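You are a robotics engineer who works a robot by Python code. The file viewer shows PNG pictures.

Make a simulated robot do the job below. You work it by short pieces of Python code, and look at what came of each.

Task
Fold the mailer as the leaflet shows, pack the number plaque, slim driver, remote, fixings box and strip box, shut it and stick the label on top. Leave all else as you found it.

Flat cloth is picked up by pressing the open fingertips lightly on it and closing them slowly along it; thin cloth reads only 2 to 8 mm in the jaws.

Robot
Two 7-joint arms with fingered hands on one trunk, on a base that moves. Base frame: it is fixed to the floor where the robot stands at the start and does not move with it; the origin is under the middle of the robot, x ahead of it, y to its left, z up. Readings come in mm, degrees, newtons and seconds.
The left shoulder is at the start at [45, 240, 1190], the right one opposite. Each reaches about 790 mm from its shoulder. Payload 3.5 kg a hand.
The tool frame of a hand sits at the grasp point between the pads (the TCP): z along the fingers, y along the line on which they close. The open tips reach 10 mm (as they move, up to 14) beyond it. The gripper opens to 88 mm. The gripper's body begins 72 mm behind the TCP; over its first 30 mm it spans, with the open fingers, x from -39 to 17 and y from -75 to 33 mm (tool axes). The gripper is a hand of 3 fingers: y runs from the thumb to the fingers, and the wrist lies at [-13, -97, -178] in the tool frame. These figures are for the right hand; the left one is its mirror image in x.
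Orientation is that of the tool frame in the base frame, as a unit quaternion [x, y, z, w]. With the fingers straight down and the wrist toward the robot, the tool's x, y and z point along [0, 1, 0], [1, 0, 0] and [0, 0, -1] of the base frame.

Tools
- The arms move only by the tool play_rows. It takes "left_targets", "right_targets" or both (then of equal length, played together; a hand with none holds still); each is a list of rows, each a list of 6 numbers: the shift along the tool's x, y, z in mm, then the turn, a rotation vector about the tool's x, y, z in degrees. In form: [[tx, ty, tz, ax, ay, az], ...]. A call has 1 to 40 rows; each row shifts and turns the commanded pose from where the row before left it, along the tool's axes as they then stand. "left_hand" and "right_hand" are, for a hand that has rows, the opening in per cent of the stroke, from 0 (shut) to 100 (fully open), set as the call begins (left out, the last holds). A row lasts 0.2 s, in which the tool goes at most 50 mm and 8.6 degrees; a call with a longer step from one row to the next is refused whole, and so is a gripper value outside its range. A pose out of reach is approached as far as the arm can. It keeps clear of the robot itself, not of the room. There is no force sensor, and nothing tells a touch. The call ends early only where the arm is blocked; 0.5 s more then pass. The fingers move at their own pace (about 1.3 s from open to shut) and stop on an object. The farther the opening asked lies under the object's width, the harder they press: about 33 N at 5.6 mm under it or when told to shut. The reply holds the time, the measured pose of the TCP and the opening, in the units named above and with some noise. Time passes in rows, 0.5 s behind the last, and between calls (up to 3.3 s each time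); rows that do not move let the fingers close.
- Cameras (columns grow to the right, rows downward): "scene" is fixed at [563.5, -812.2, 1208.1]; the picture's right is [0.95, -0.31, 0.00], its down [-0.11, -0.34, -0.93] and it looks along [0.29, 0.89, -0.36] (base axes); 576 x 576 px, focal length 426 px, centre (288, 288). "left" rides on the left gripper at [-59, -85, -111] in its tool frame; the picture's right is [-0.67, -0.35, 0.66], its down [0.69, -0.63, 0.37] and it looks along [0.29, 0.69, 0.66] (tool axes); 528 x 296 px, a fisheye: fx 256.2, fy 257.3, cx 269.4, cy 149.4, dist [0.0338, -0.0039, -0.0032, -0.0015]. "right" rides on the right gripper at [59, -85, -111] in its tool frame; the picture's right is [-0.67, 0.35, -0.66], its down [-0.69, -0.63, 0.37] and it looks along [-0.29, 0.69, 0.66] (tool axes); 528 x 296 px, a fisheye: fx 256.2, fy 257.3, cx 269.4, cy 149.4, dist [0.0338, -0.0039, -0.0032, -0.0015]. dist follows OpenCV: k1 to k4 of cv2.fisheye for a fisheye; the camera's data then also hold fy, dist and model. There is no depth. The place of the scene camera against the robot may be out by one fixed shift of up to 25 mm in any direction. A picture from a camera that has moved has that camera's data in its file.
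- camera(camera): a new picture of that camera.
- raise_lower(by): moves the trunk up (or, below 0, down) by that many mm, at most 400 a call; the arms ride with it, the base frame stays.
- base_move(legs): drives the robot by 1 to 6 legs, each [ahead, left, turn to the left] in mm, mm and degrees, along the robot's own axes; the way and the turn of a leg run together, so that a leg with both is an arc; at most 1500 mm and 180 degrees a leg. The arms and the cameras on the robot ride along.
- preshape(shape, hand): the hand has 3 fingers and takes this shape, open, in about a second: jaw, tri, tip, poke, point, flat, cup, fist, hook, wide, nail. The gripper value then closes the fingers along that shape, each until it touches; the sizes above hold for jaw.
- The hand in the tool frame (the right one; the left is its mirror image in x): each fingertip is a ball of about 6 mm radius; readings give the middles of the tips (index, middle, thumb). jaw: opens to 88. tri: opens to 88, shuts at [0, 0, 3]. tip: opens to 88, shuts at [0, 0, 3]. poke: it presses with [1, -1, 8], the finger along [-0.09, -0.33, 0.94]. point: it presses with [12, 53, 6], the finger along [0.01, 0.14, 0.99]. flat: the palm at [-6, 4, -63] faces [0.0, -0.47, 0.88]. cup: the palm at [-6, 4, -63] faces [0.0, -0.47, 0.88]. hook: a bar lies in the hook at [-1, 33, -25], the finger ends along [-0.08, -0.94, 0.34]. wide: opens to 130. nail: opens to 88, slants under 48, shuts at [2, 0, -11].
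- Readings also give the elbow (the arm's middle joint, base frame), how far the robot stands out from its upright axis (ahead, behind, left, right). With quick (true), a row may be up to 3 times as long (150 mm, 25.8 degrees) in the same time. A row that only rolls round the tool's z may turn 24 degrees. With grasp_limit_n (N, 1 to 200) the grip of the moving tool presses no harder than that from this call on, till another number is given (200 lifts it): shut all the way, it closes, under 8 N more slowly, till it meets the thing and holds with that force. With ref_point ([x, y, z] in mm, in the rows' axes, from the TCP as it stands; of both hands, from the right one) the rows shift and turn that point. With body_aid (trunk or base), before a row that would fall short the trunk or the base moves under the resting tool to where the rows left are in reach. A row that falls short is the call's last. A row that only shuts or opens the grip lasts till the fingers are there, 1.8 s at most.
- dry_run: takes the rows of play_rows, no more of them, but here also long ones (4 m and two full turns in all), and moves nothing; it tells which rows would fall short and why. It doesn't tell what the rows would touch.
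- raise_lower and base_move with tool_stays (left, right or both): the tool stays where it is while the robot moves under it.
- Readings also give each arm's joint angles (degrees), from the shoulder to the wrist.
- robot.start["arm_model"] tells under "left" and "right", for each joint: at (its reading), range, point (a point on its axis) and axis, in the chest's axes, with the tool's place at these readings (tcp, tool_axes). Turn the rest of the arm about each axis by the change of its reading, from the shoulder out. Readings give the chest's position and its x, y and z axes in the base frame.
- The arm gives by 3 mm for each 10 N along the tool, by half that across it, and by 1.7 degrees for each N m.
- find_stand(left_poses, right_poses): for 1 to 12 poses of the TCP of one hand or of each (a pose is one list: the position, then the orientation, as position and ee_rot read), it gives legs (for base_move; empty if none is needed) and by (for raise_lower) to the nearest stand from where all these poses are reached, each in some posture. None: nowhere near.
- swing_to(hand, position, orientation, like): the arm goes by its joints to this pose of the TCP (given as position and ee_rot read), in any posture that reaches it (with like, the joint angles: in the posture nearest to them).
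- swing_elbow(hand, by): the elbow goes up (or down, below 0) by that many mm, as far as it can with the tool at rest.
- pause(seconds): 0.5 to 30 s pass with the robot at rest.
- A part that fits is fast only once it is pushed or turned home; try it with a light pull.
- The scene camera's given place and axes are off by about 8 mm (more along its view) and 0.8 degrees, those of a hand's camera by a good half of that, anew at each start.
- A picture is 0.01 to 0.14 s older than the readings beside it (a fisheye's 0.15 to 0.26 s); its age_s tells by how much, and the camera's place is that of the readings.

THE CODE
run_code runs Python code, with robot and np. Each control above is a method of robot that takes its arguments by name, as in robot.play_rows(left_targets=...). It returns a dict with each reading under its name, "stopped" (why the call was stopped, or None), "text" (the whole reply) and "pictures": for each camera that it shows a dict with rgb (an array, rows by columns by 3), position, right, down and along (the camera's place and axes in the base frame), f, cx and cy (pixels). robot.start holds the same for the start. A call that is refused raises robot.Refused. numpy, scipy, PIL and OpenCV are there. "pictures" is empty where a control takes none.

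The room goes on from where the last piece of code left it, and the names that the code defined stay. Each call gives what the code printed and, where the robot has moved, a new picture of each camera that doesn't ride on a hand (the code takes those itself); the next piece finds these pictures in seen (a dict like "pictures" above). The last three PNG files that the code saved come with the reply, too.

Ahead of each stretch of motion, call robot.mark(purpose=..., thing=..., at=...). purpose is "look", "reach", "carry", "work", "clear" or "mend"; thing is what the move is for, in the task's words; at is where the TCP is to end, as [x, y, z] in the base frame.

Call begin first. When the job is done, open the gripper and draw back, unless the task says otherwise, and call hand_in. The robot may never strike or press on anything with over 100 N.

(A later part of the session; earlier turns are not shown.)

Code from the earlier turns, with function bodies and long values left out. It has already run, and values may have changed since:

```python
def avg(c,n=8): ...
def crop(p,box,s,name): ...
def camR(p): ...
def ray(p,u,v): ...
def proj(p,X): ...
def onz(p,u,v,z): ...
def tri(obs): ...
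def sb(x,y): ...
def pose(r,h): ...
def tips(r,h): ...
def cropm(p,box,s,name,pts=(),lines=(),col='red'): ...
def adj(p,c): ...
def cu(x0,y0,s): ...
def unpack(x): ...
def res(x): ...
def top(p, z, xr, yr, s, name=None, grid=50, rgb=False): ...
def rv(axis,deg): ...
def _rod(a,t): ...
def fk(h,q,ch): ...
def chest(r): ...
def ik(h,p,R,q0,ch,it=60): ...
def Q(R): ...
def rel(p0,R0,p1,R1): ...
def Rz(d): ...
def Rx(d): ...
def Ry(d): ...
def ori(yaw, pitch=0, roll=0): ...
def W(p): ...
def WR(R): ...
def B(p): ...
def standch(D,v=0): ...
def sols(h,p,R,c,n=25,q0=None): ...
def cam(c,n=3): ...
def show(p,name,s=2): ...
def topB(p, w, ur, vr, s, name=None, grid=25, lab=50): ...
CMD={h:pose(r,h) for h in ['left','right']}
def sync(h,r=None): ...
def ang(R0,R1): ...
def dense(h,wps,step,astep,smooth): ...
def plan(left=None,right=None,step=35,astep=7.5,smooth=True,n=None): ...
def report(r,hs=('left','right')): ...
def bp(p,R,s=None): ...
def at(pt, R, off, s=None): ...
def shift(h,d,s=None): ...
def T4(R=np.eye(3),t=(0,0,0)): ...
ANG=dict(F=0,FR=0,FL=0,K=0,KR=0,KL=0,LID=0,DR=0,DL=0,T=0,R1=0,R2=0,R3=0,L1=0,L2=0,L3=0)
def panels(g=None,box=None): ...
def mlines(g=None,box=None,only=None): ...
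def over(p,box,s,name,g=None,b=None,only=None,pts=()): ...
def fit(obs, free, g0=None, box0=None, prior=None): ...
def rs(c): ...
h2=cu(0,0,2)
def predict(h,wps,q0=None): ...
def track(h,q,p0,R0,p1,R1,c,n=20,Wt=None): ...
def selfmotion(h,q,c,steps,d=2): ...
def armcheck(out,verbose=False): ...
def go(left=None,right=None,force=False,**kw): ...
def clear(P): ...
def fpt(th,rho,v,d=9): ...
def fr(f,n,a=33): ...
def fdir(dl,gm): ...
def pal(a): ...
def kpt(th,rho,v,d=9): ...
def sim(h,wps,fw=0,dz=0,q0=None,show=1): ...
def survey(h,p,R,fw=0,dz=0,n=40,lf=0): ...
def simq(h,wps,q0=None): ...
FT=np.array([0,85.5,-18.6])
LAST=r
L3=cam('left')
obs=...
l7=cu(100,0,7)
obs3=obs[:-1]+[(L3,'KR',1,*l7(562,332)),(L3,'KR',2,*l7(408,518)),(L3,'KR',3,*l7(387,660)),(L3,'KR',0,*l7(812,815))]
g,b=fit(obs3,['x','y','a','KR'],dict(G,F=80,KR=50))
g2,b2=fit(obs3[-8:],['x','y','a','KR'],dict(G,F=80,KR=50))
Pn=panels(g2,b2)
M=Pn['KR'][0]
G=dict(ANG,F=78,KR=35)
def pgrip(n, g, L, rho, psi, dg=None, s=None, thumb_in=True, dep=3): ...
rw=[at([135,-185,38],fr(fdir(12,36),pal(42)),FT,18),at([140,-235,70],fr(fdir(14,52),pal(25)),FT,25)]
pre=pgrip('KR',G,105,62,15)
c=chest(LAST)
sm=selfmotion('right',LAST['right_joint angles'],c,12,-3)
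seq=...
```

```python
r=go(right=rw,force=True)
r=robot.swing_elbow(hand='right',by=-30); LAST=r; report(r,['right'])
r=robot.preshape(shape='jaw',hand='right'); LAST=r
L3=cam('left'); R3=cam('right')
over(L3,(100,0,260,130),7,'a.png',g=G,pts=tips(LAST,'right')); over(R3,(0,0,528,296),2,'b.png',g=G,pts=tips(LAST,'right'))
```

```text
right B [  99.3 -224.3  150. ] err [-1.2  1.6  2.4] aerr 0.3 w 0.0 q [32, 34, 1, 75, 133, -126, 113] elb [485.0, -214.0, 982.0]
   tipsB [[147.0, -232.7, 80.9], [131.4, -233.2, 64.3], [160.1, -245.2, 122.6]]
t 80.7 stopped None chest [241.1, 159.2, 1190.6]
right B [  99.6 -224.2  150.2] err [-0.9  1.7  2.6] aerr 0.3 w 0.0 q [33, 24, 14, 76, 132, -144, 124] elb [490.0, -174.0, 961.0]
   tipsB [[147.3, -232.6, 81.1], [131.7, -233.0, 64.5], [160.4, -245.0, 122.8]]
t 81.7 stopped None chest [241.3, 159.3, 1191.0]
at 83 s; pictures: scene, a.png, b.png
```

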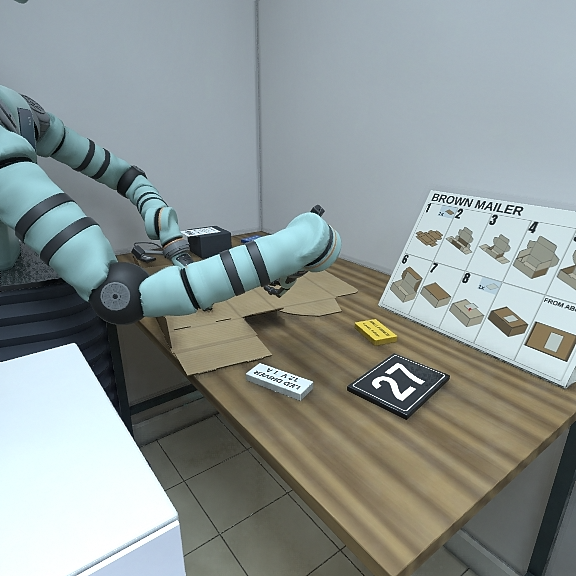

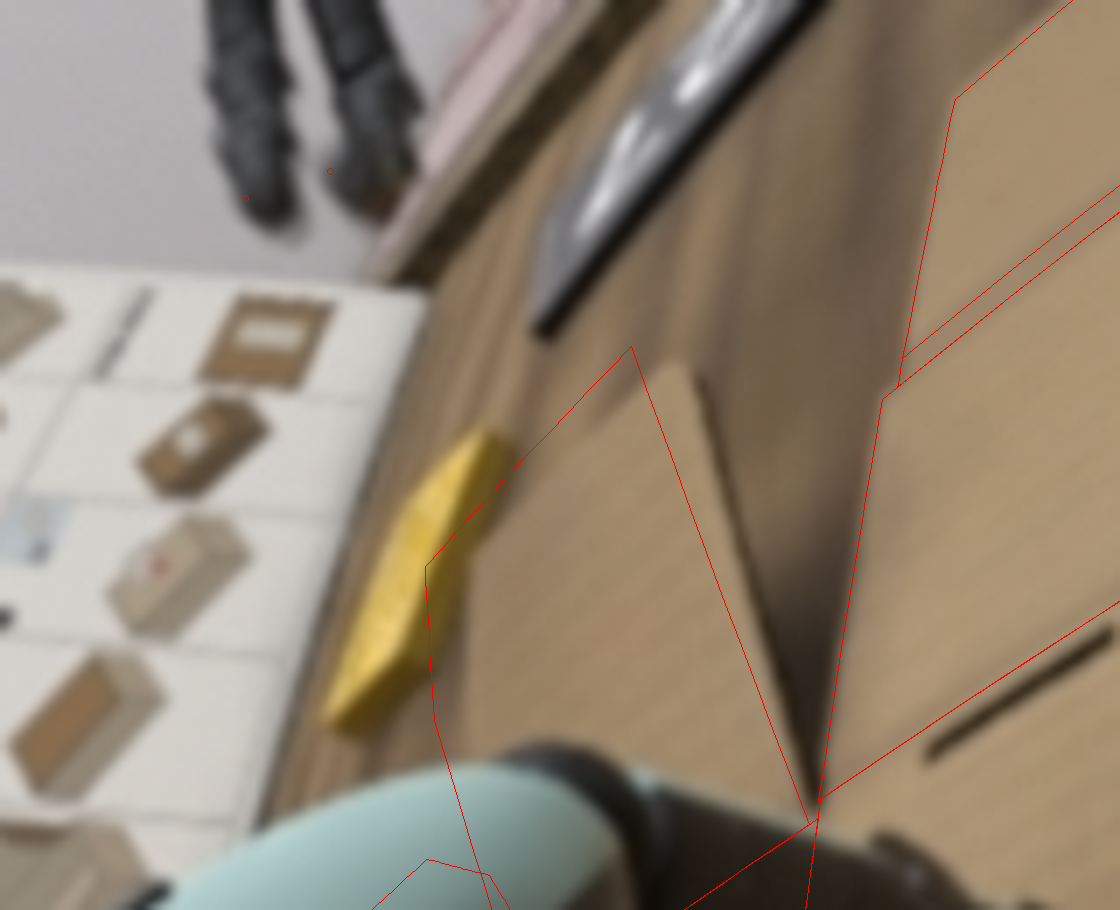

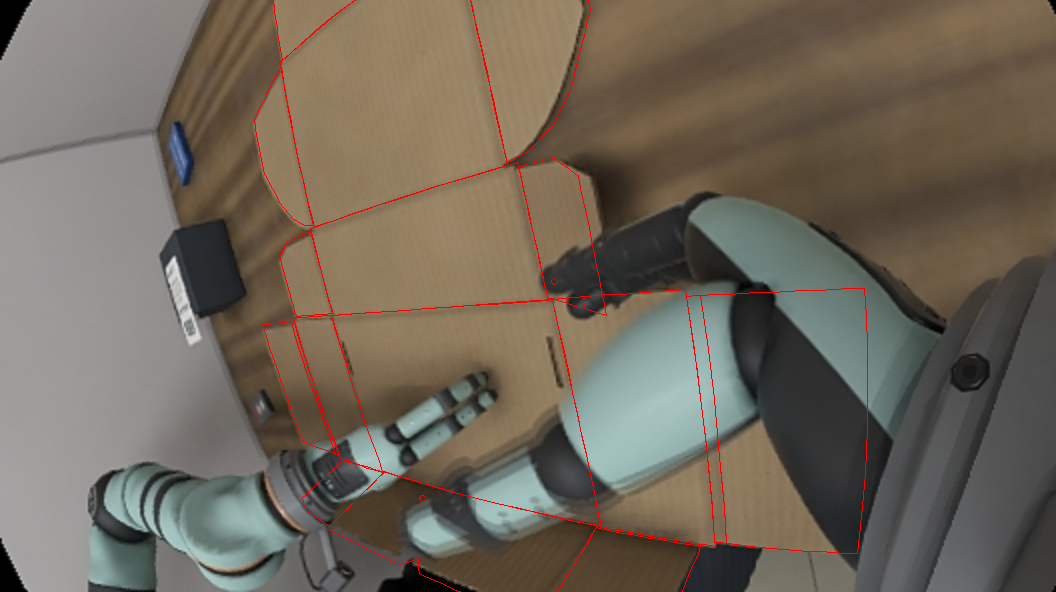

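```python
G['KR']=27
rw=[pgrip('KR',G,112,60,15,dict(KR=40)),pgrip('KR',G,88,59,15,dict(KR=40),15),pgrip('KR',G,60,57,15,dict(KR=40),12)]
robot.mark(purpose='reach',thing='mailer back wall',at=rw[-1][0].tolist())
r=go(right=rw,rh=28)
L3=cam('left'); R3=cam('right')
over(L3,(100,0,260,130),7,'a.png',g=G,pts=tips(LAST,'right')); over(R3,(0,0,528,296),2,'b.png',g=G,pts=tips(LAST,'right'))
```

```text
right B [ 144.4 -185.5   30.9] err [-0.9  0.7  2.9] aerr 0.5 w 24.9 q [46, 20, -10, 60, 90, -135, 142] elb [540.0, -116.0, 994.0]
   tipsB [[148.1, -193.8, 14.6], [135.2, -197.1, 16.7], [144.2, -172.7, 44.7]]
t 86.7 stopped None chest [241.6, 159.3, 1190.2]
at 87 s; pictures: scene, a.png, b.png
```

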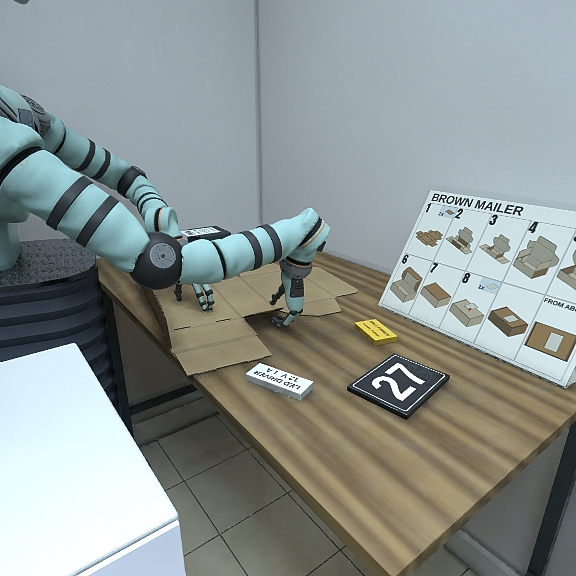

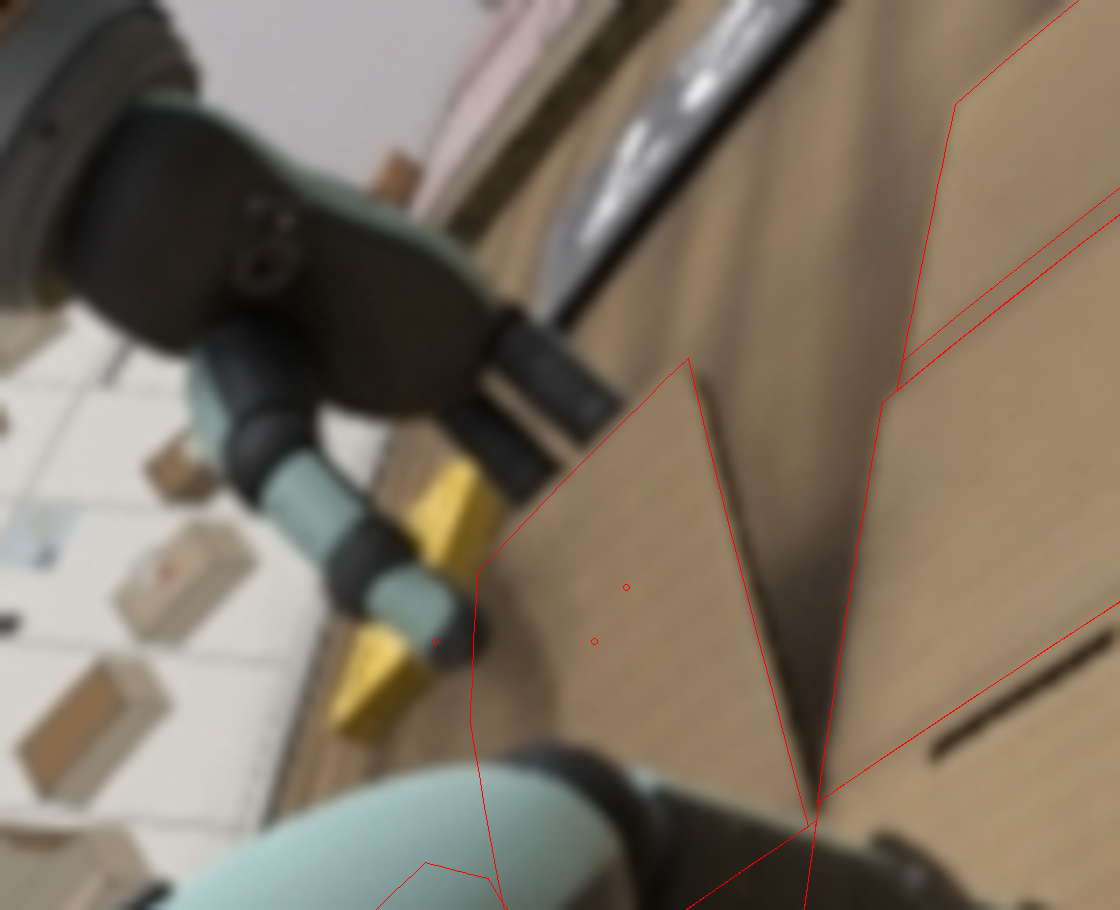

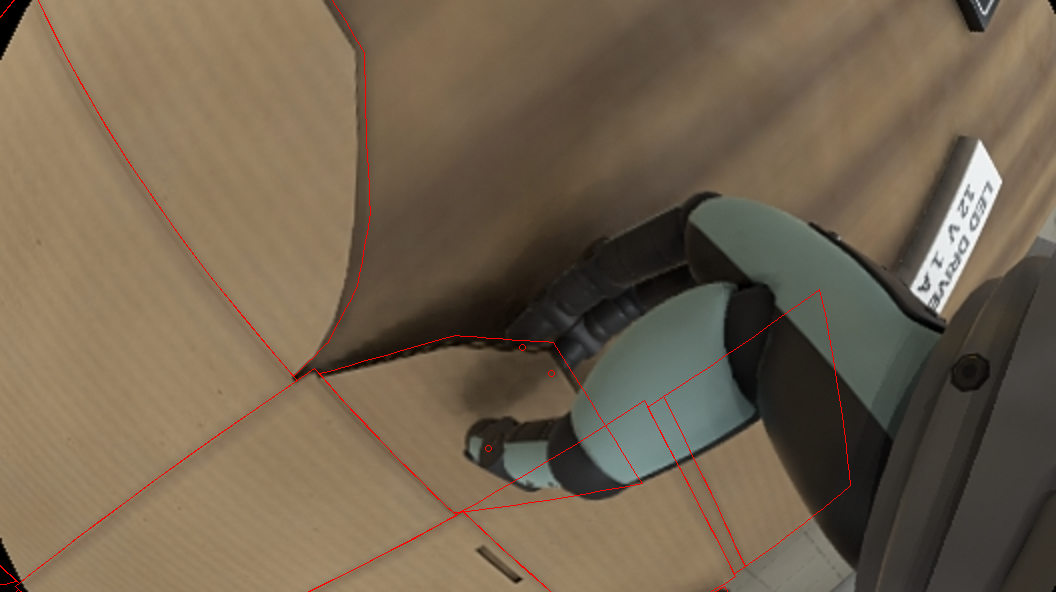

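```python
robot.mark(purpose='work',thing='mailer back wall',at=pgrip('KR',dict(G,K=66,KR=48),59,56,32)[0].tolist())
r=robot.play_rows(right_targets=[[0]*6],right_hand=0,grasp_limit_n=28); LAST=r; report(r,['right'])
rw=[pgrip('KR',dict(G,K=k,KR=a),59,56,ps,dict(KR=ah,K=kh),10) for k,a,ah,ps,kh in((0,38,42,15,0),(5,50,45,15,3),(20,50,43,18,14),(35,50,42,22,25),(50,49,38,27,37),(66,48,35,32,50))]
go(right=rw,dry=True)
r=go(right=rw,left=[shift('left',[0,0,-2])],astep=5,force=True)
S4=cam('scene',2); L3=cam('left',2); R3=cam('right',2)
g3=dict(G,K=66,KR=48)
over(S4,(90,150,400,385),4,'c.png',g=g3); over(R3,(0,0,528,296),2,'b.png',g=g3,pts=tips(LAST,'right'))
```

```text
right B [ 144.4 -185.8   30.2] err [-0.9  0.4  2.2] aerr 0.5 w 0.3 q [46, 20, -10, 60, 90, -135, 142] elb [540.0, -116.0, 994.0]
   tipsB [[148.8, -185.6, 26.0], [133.9, -188.7, 26.0], [143.6, -180.4, 32.6]]
t 89.2 stopped None chest [241.9, 159.5, 1190.1]
right: cab 118/308 wall 785/762 elbow zmin 914 wrist zmin 997 end elb [ 397. -168.  914.] q [  15.   21.   -9.  115.   65. -111.  119.] e 0.0
DRY 11 every row is in reach
right fingertips at the last pose, as now bent (base frame): [[707.0, 33.0, 853.0], [698.0, 25.0, 845.0], [697.0, 33.0, 855.0]]
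left B [ -2.4 -19.9   9.7] err [-2.2  0.1  9.7] aerr 1.6 w 75.6 q [55, 35, -81, 108, 46, -54, 50] elb [494.0, 533.0, 1034.0]
   tipsB [[15.8, -65.5, 9.4], [29.4, -61.2, 8.3], [-23.4, 21.6, 8.9]]
right B [  72.2 -175.5   75.1] err [ 1.4 -3.1  4.3] aerr 1.0 w 0.3 q [15, 21, -8, 115, 64, -112, 119] elb [396.0, -170.0, 912.0]
   tipsB [[78.4, -172.0, 73.8], [67.5, -179.5, 67.3], [70.1, -169.8, 78.1]]
t 92.0 stopped None chest [239.9, 158.0, 1191.3]
at 93 s; pictures: scene, c.png, b.png
```

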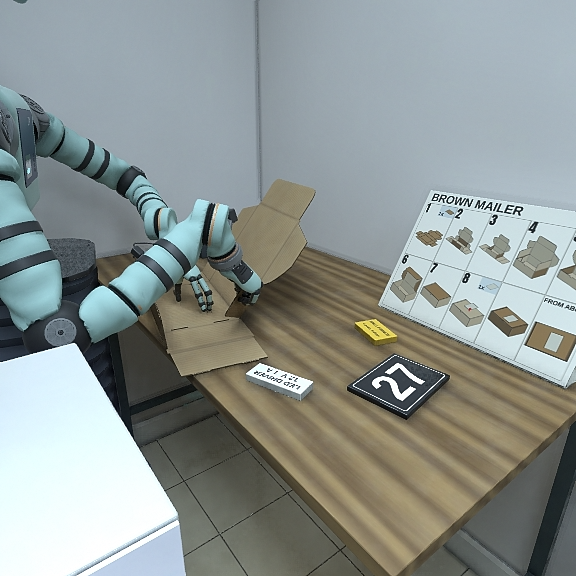

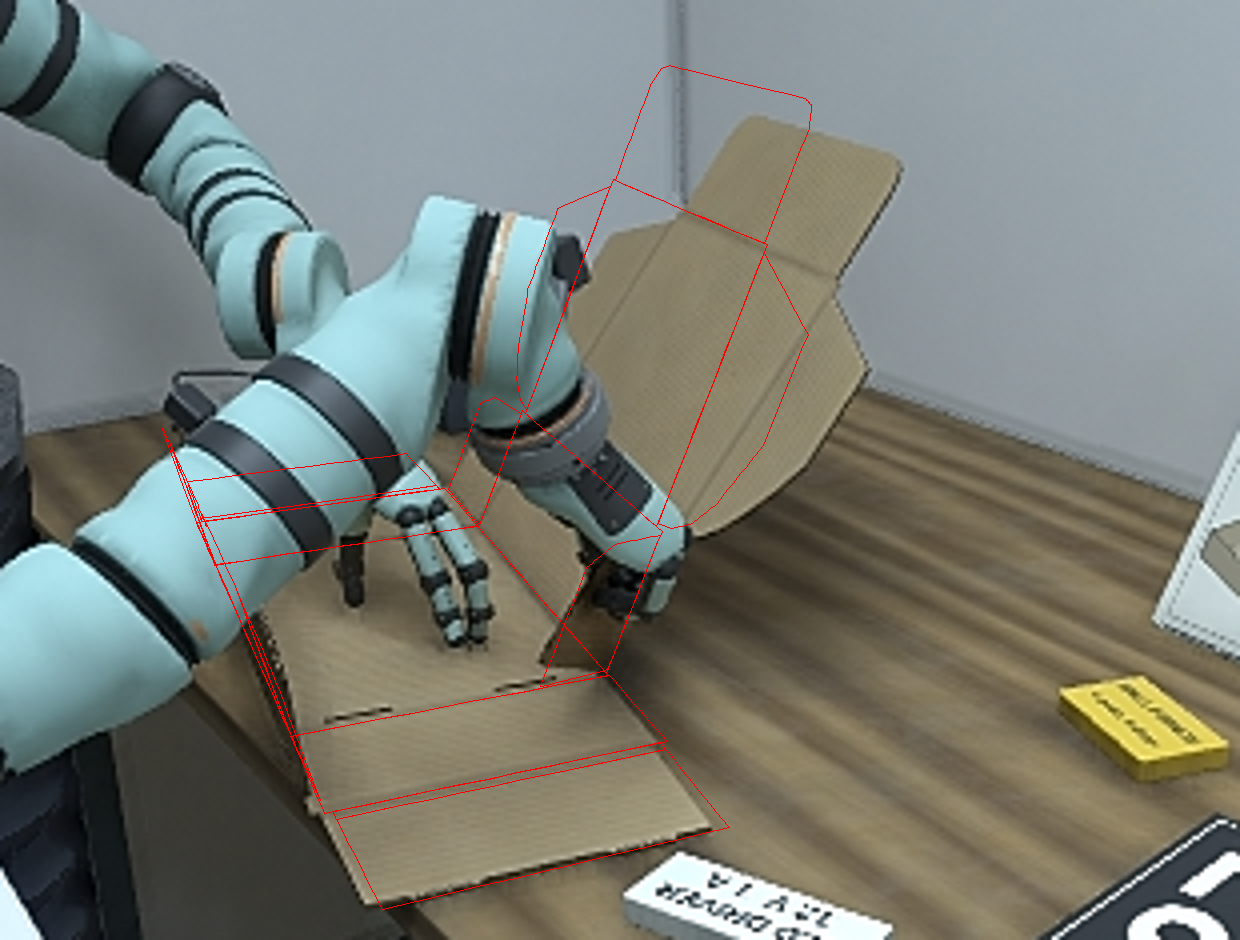

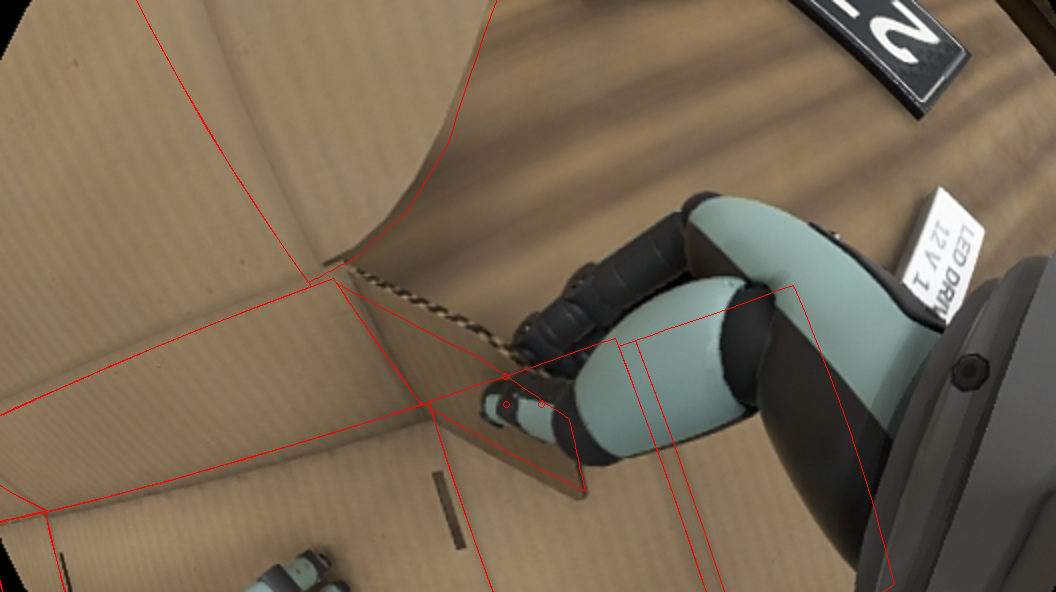

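```python
c4=cu(90,150,4)
obs=[(S4,'DR',5,*c4(869,369)),(S4,'DR',6,*c4(835,293)),(S4,'T',1,*c4(899,176)),(S4,'LID',(167,122),*c4(680,212)),(S4,'R3',1,*c4(366,903)),(S4,'R3',2,*c4(716,827)),(S4,'KR',1,*c4(540,660)),
(R3,'LID',(0,-122),*h2(325,264)),(R3,'base',(63.5,-127.5),*h2(437,472)),(R3,'base',(28,-127.5),*h2(461,548)),(R3,'KR',1,*h2(586,499)),(R3,'base',(88,131),*h2(45,517)),(R3,'base',(88,-131),*h2(430,418))]
g,b=fit(obs,['x','y','a','K','LID','KR'],dict(G,K=56,KR=48))
Pn=panels(g,b); M=Pn['KR'][0]; print('tips in KR frame',[(np.linalg.inv(M)@np.r_[t,1])[:3].round().tolist() for t in tips(LAST,'right')])
BOX=b
```

```text
res [-0.4, 1.1, -1.2, 0.4, -1.1, 2.3, -1.0, 1.2, -1.1, 2.4, -0.7, 1.3, -0.5, 0.9, -1.6, -0.3, 0.4, -0.3, 0.8, 0.1, -0.8, -0.5, 2.0, -1.0, -0.4, -1.2]
{'K': np.float64(52.8), 'LID': np.float64(1.8), 'KR': np.float64(49.6)} [603.2 191.1 782. ] 7.02 {}
tips in KR frame [[62.0, 57.0, -1.0], [71.0, 46.0, -4.0], [68.0, 56.0, 6.0]]
at 93 s; pictures: none, as the robot has not moved
```

```python
def gp(k,a,ah,ps,kh,s=10): return pgrip('KR',dict(G,K=k,KR=a),64,55,ps,dict(KR=ah,K=kh),s)
print(B(gp(57,50,35,32,50)[0]),B(CMD['right'][0]))
rw=[gp(70,50,35,36,54),gp(50,40,30,32,48),gp(42,15,18,28,42),gp(40,-18,4,25,40)]
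go(right=rw,dry=True)
r=go(right=rw,astep=6,force=True)
S4=cam('scene',2); R3=cam('right',2)
g3=dict(G,K=40,KR=-18)
over(S4,(90,150,400,385),4,'c.png',g=g3); over(R3,(0,0,528,296),2,'b.png',g=g3,pts=tips(LAST,'right'))
```

```text
[  76.88869765 -174.14170135   74.56452992] [  77.4715111  -171.76806987   70.82136352]
right: cab 107/296 wall 791/756 elbow zmin 912 wrist zmin 926 end elb [ 482. -146.  951.] q [  32.   20.    4.   62.   93. -102.   75.] e 0.0
DRY 13 every row is in reach
right fingertips at the last pose, as now bent (base frame): [[775.0, 22.0, 803.0], [765.0, 15.0, 796.0], [766.0, 19.0, 808.0]]
right B [ 142.3 -195.    22.5] err [-1.6 -1.8  2.2] aerr 0.4 w 0.3 q [32, 21, 3, 64, 95, -102, 76] elb [480.0, -148.0, 950.0]
   tipsB [[148.3, -190.5, 20.6], [138.2, -196.2, 14.3], [138.0, -193.4, 25.1]]
t 97.8 stopped None chest [239.8, 157.7, 1191.3]
at 98 s; pictures: scene, c.png, b.png
```

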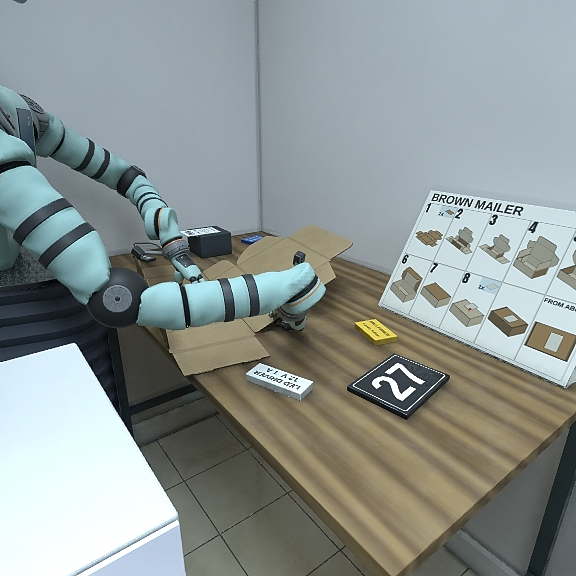

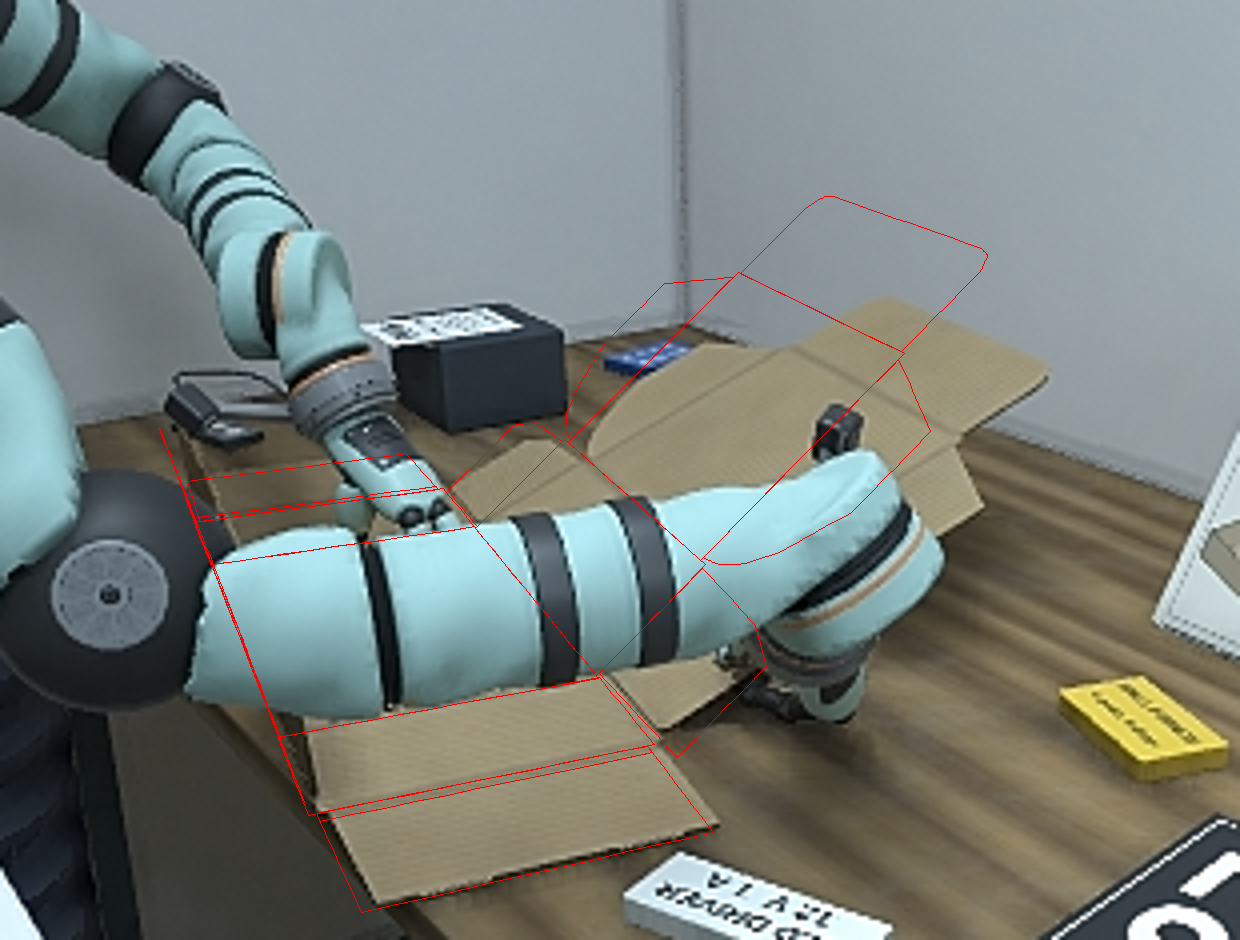

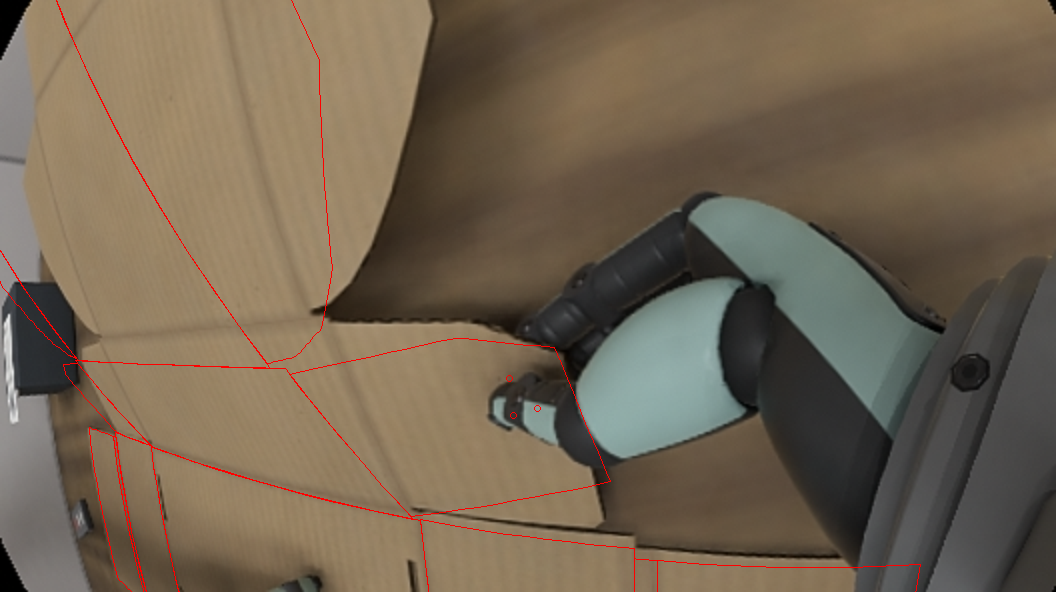

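```python
robot.mark(purpose='reach',thing='mailer lid',at=W([170,-240,70]).tolist())
r=robot.play_rows(right_targets=[[0,-4,0,0,0,0]],right_hand=25); LAST=r
CMD['right']=(CMD['right'][0]+CMD['right'][1]@[0,-4,0],CMD['right'][1])
p,R=CMD['right']
r=go(right=[(p+R@[0,-8,-30],R,15),(p+R@[0,-22,-50],R,20)])
S4=cam('scene',2); R3=cam('right',2)
g3=dict(G,K=30,KR=15)
over(S4,(90,150,400,385),4,'c.png',g=g3); over(R3,(0,0,528,296),2,'b.png',g=g3,pts=tips(LAST,'right'))
```

```text
right B [ 142.  -237.4   57.9] err [ 0.6 -0.8  1.7] aerr 0.2 w 20.5 q [32, 27, 5, 67, 102, -109, 80] elb [484.0, -181.0, 962.0]
   tipsB [[156.1, -233.6, 46.3], [145.9, -239.6, 38.4], [131.2, -234.3, 70.2]]
t 101.1 stopped None chest [240.9, 157.5, 1191.0]
at 102 s; pictures: scene, c.png, b.png
```

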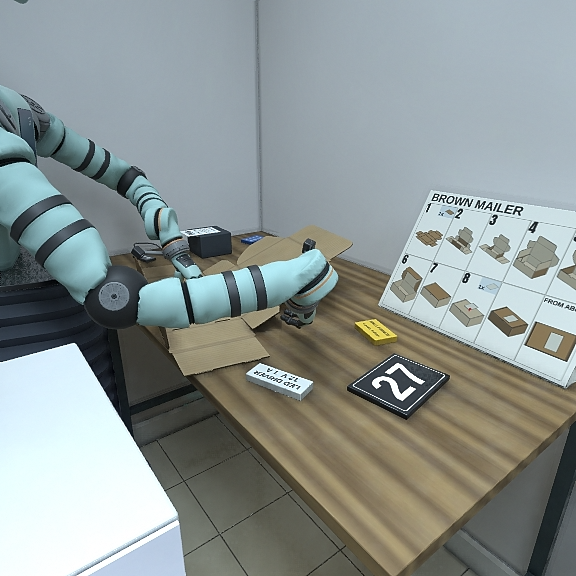

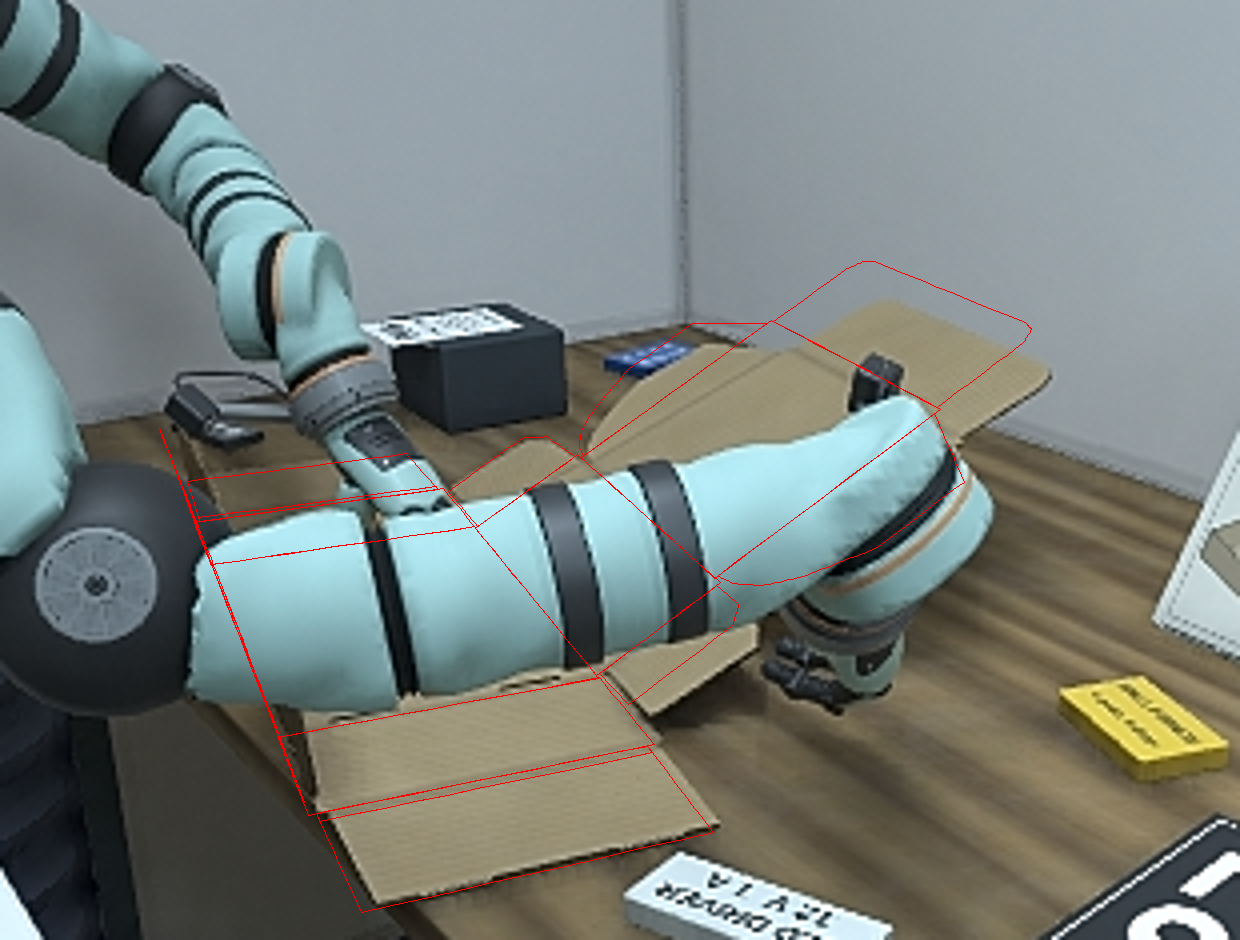

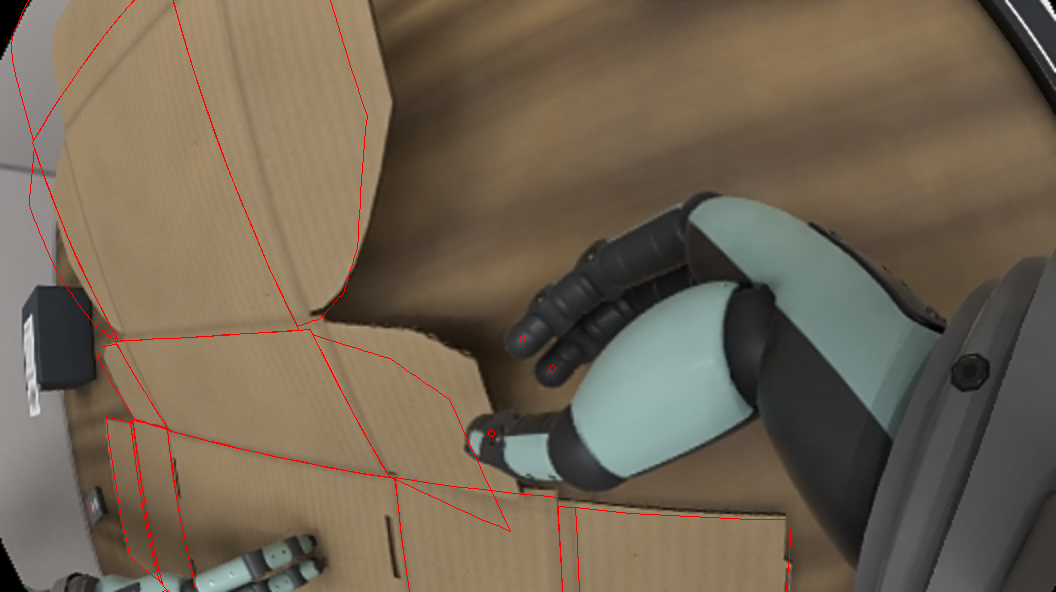

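```python
obs=[(S4,'T',1,*c4(1046,384)),(S4,'T',6,*c4(868,304)),(S4,'DL',5,*c4(703,345)),(S4,'R3',1,*c4(377,903)),(S4,'R3',2,*c4(720,826)),(S4,'KR',1,*c4(652,714)),(S4,'FL',2,*c4(178,427)),
(R3,'LID',(0,-122),*h2(310,313)),(R3,'base',(63.5,-127.5),*h2(389,516)),(R3,'base',(28,-127.5),*h2(397,577)),(R3,'DR',4,*h2(393,103)),(R3,'base',(88,-131),*h2(390,474)),(R3,'KR',2,*h2(476,358)),(R3,'R3',2,*h2(786,514))]
g,b=fit(obs,['x','y','a','K','LID','KR','F'],dict(G,K=24,KR=5))
BOX=b; G=g
def lidp(k,rho,v,kh,psi,yaw,s=None,off=9,ftool=np.array([-2,24,2.5])):
    M=panels(dict(G,K=k,LID=0))['K'][0]; Mo=panels(dict(G,K=kh,LID=0))['K'][0]
    r_,l_,n_=Mo[:3,0],Mo[:3,1],Mo[:3,2]
    y=-n_; z=np.cos(np.radians(psi))*l_-np.sin(np.radians(psi))*r_
    R=Rz(yaw)@np.array([np.cross(y,z),y,z]).T; p=(M@np.r_[rho,v,-off,1])[:3]-R@ftool
    return (p,R)+((s,) if s else ())
k0=G['K']
ap=[lidp(k0,112,-205,k0+5,8,0,20,15),lidp(k0,112,-120,k0,4,0,20,13)]
arc=[lidp(k,112,v,kh,ps,yw,16) for k,v,kh,ps,yw in((k0+3,-120,k0+2,4,0),(45,-120,40,8,4),(65,-121,52,14,9),(85,-123,62,20,14),(105,-125,72,25,19),(128,-126,82,28,24))]
sim('right',ap+arc,show=3)
```

```text
res [-0.9, 0.1, -0.7, 0.0, 1.1, 0.3, -2.2, 1.7, -0.5, 0.9, -1.3, 1.0, 0.2, 0.8, 0.2, 0.8, -0.2, -0.0, -0.1, 0.0, 0.1, 0.0, -0.8, -1.2, -0.8, -0.7, 1.0, -0.9]
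{'K': np.float64(23.9), 'LID': np.float64(0.8), 'KR': np.float64(7.1), 'F': np.float64(85.3)} [605.7 192.7 782. ] 7.11 {}
0 [  32.   26.    5.   66.  102. -108.   80.] 0.1 elb [ 484. -178.  963.] cab/wall [111. 831.] wrist [ 117. -397.  180.]
3 [  41.   22.    7.   46.  103. -101.   83.] 0.0 elb [ 522. -144.  982.] cab/wall [161. 811.] wrist [ 150. -384.  144.]
6 [ 39.  16.   3.  54.  98. -96.  92.] 0.0 elb [ 511. -116.  965.] cab/wall [178. 781.] wrist [ 152. -315.  144.]
9 [ 34.  15.   3.  67.  98. -96.  92.] 0.0 elb [ 487. -119.  947.] cab/wall [166. 776.] wrist [ 131. -302.  164.]
12 [  29.   16.    3.   80.  101. -100.   82.] 0.0 elb [ 465. -132.  935.] cab/wall [148. 781.] wrist [ 104. -307.  192.]
15 [  24.   18.    3.   91.  105. -104.   73.] 0.2 elb [ 440. -147.  925.] cab/wall [132. 787.] wrist [  72. -310.  212.]
18 [  17.   17.    4.  101.  107. -107.   61.] 0.2 elb [ 404. -153.  912.] cab/wall [131. 781.] wrist [  32. -315.  211.]
21 [   9.   14.    7.  105.  109. -108.   46.] 0.0 elb [ 360. -146.  899.] cab/wall [152. 760.] wrist [  -7. -320.  185.]
at 102 s; pictures: none, as the robot has not moved
```

```python
ap0=(CMD['right'][0]+Rz(BOX['a'])@[25,5,2],CMD['right'][1],20)
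r=go(right=[ap0]+ap,rh=40)
S4=cam('scene',2); R3=cam('right',2)
over(R3,(0,0,528,296),2,'b.png',g=G,pts=tips(LAST,'right'))
M=panels(G)['K'][0]; print('tips in K frame',[(np.linalg.inv(M)@np.r_[t,1])[:3].round().tolist() for t in tips(LAST,'right')])
```

```text
right B [ 185.7 -120.6   55.8] err [-1.7  1.7 -0.5] aerr 0.7 w 33.4 q [37, 14, 3, 59, 96, -96, 97] elb [501.0, -109.0, 956.0]
   tipsB [[199.9, -117.2, 36.4], [187.2, -118.7, 30.4], [175.7, -117.5, 77.7]]
t 105.8 stopped None chest [240.8, 158.2, 1191.0]
tips in K frame [[118.0, -117.0, -12.0], [104.0, -119.0, -13.0], [112.0, -118.0, 35.0]]
at 106 s; pictures: scene, b.png
```

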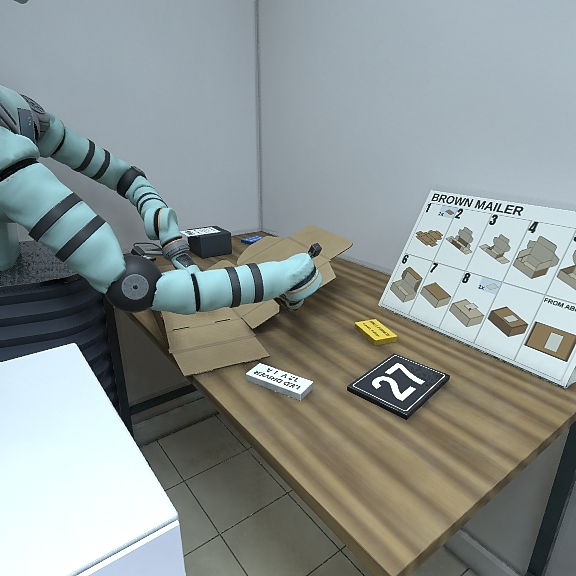

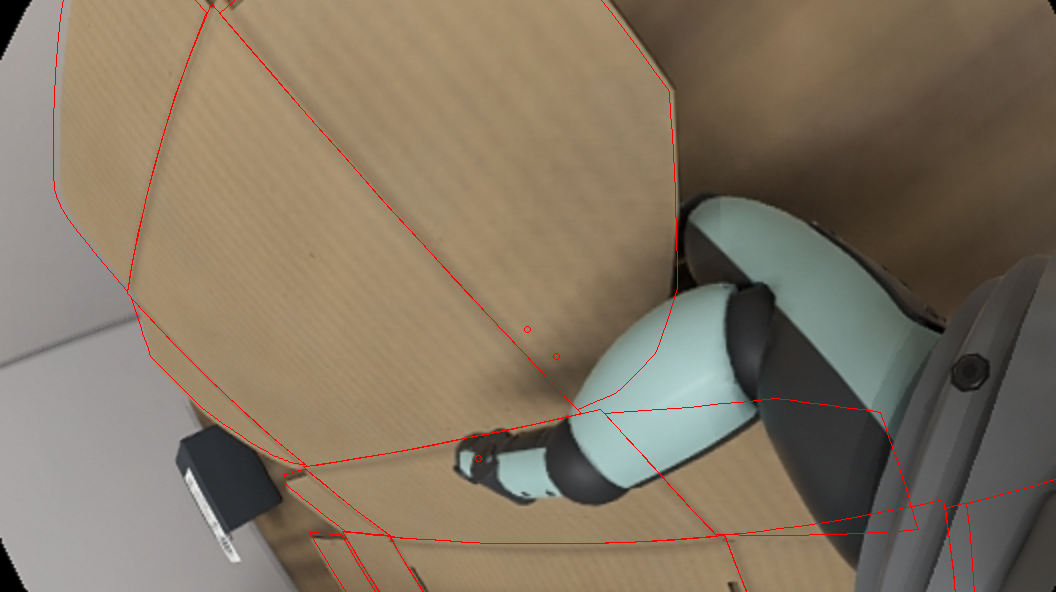

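```python
arc=[lidp(k,112,v,kh,ps,yw,15) for k,v,kh,ps,yw in((k0+3,-120,k0+2,4,0),(45,-121,40,8,4),(65,-123,52,13,9),(85,-126,62,19,14),(108,-128,73,24,19))]
robot.mark(purpose='work',thing='mailer back wall',at=arc[-1][0].tolist())
r=go(right=arc); report(r,['left'])
S4=cam('scene',2); R3=cam('right',2); L3=cam('left',2)
g3=dict(G,K=102)
over(S4,(90,100,350,385),4,'c.png',g=g3); over(R3,(0,0,528,296),2,'b.png',g=g3,pts=tips(LAST,'right'))
```

```text
right B [  41.2 -133.8  121.2] err [0.2 2.8 2.2] aerr 0.8 w 37.4 q [15, 16, 6, 103, 108, -106, 60] elb [395.0, -149.0, 907.0]
   tipsB [[61.8, -121.5, 117.8], [63.1, -125.5, 105.1], [18.2, -139.7, 126.6]]
t 109.2 stopped None chest [241.5, 158.7, 1189.9]
left B [  1.8 -20.    8.6] err [0.1 1.6 8.6] aerr 1.8 w 75.5 q [55, 35, -81, 108, 46, -55, 51] elb [492.0, 532.0, 1033.0]
   tipsB [[20.9, -65.2, 8.5], [34.0, -59.6, 7.4], [-19.8, 20.8, 7.4]]
t 109.2 stopped None chest [241.5, 158.7, 1189.9]
at 110 s; pictures: scene, c.png, b.png
```

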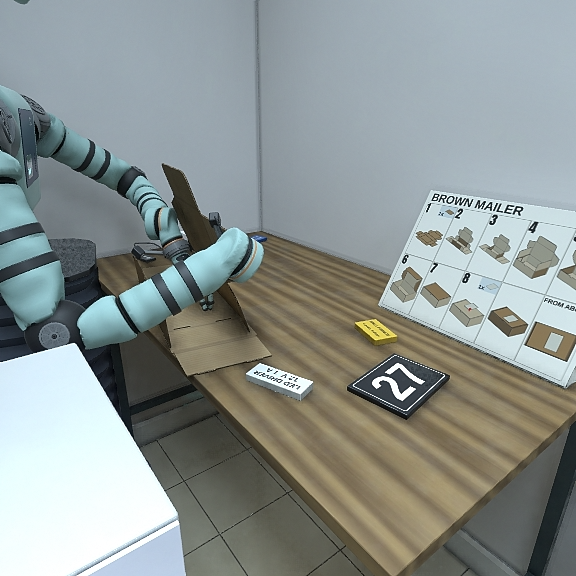

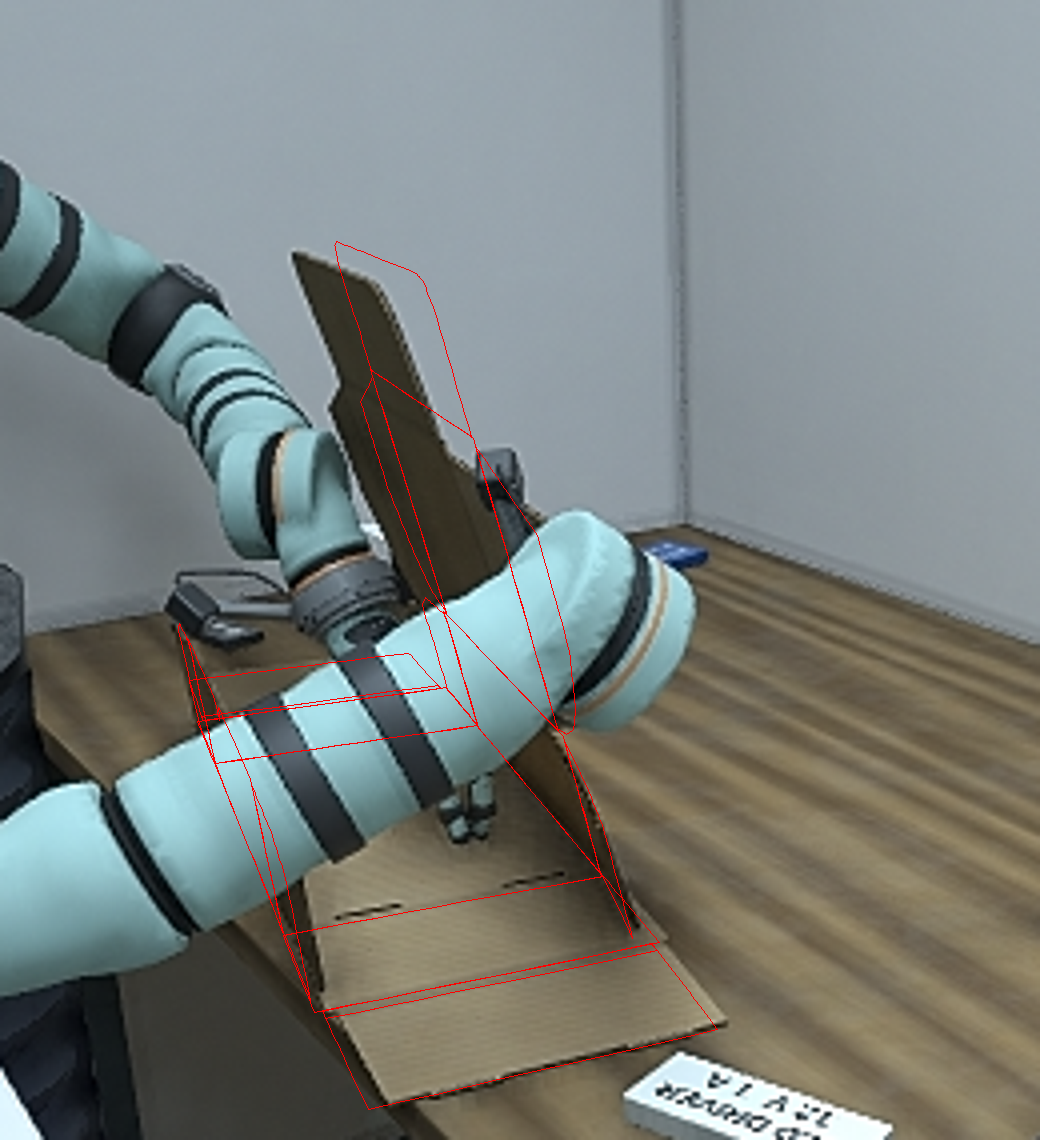

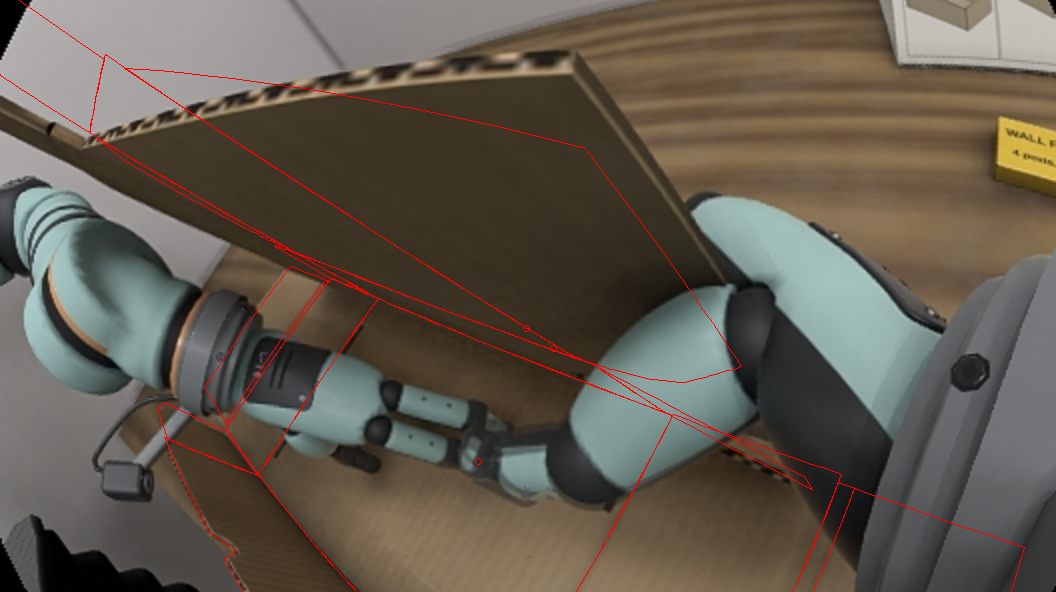

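```python
r=go(right=[lidp(118,112,-130,78,25,18,12),lidp(127,112,-131,83,26,17,12)]); report(r,['left'])
S4=cam('scene',2); R3=cam('right',2)
g3=dict(G,K=122)
over(S4,(90,100,350,385),3,'c.png',g=g3); over(R3,(0,0,528,296),2,'b.png',g=g3,pts=tips(LAST,'right'))
```

```text
right B [   6.2 -138.9  105.1] err [0.9 0.2 4.4] aerr 0.8 w 32.5 q [5, 12, 8, 110, 105, -101, 45] elb [336.0, -138.0, 893.0]
   tipsB [[26.2, -127.6, 106.5], [30.4, -132.7, 92.9], [-6.8, -140.7, 106.4]]
t 113.1 stopped None chest [239.7, 158.7, 1190.8]
left B [  0. -21.  10.] err [-1.6  0.6 10. ] aerr 1.6 w 76.2 q [55, 35, -81, 108, 46, -54, 51] elb [492.0, 534.0, 1036.0]
   tipsB [[18.9, -66.3, 9.7], [31.5, -61.6, 8.2], [-22.5, 20.1, 9.6]]
t 113.1 stopped None chest [239.7, 158.7, 1190.8]
at 113 s; pictures: scene, c.png, b.png
```

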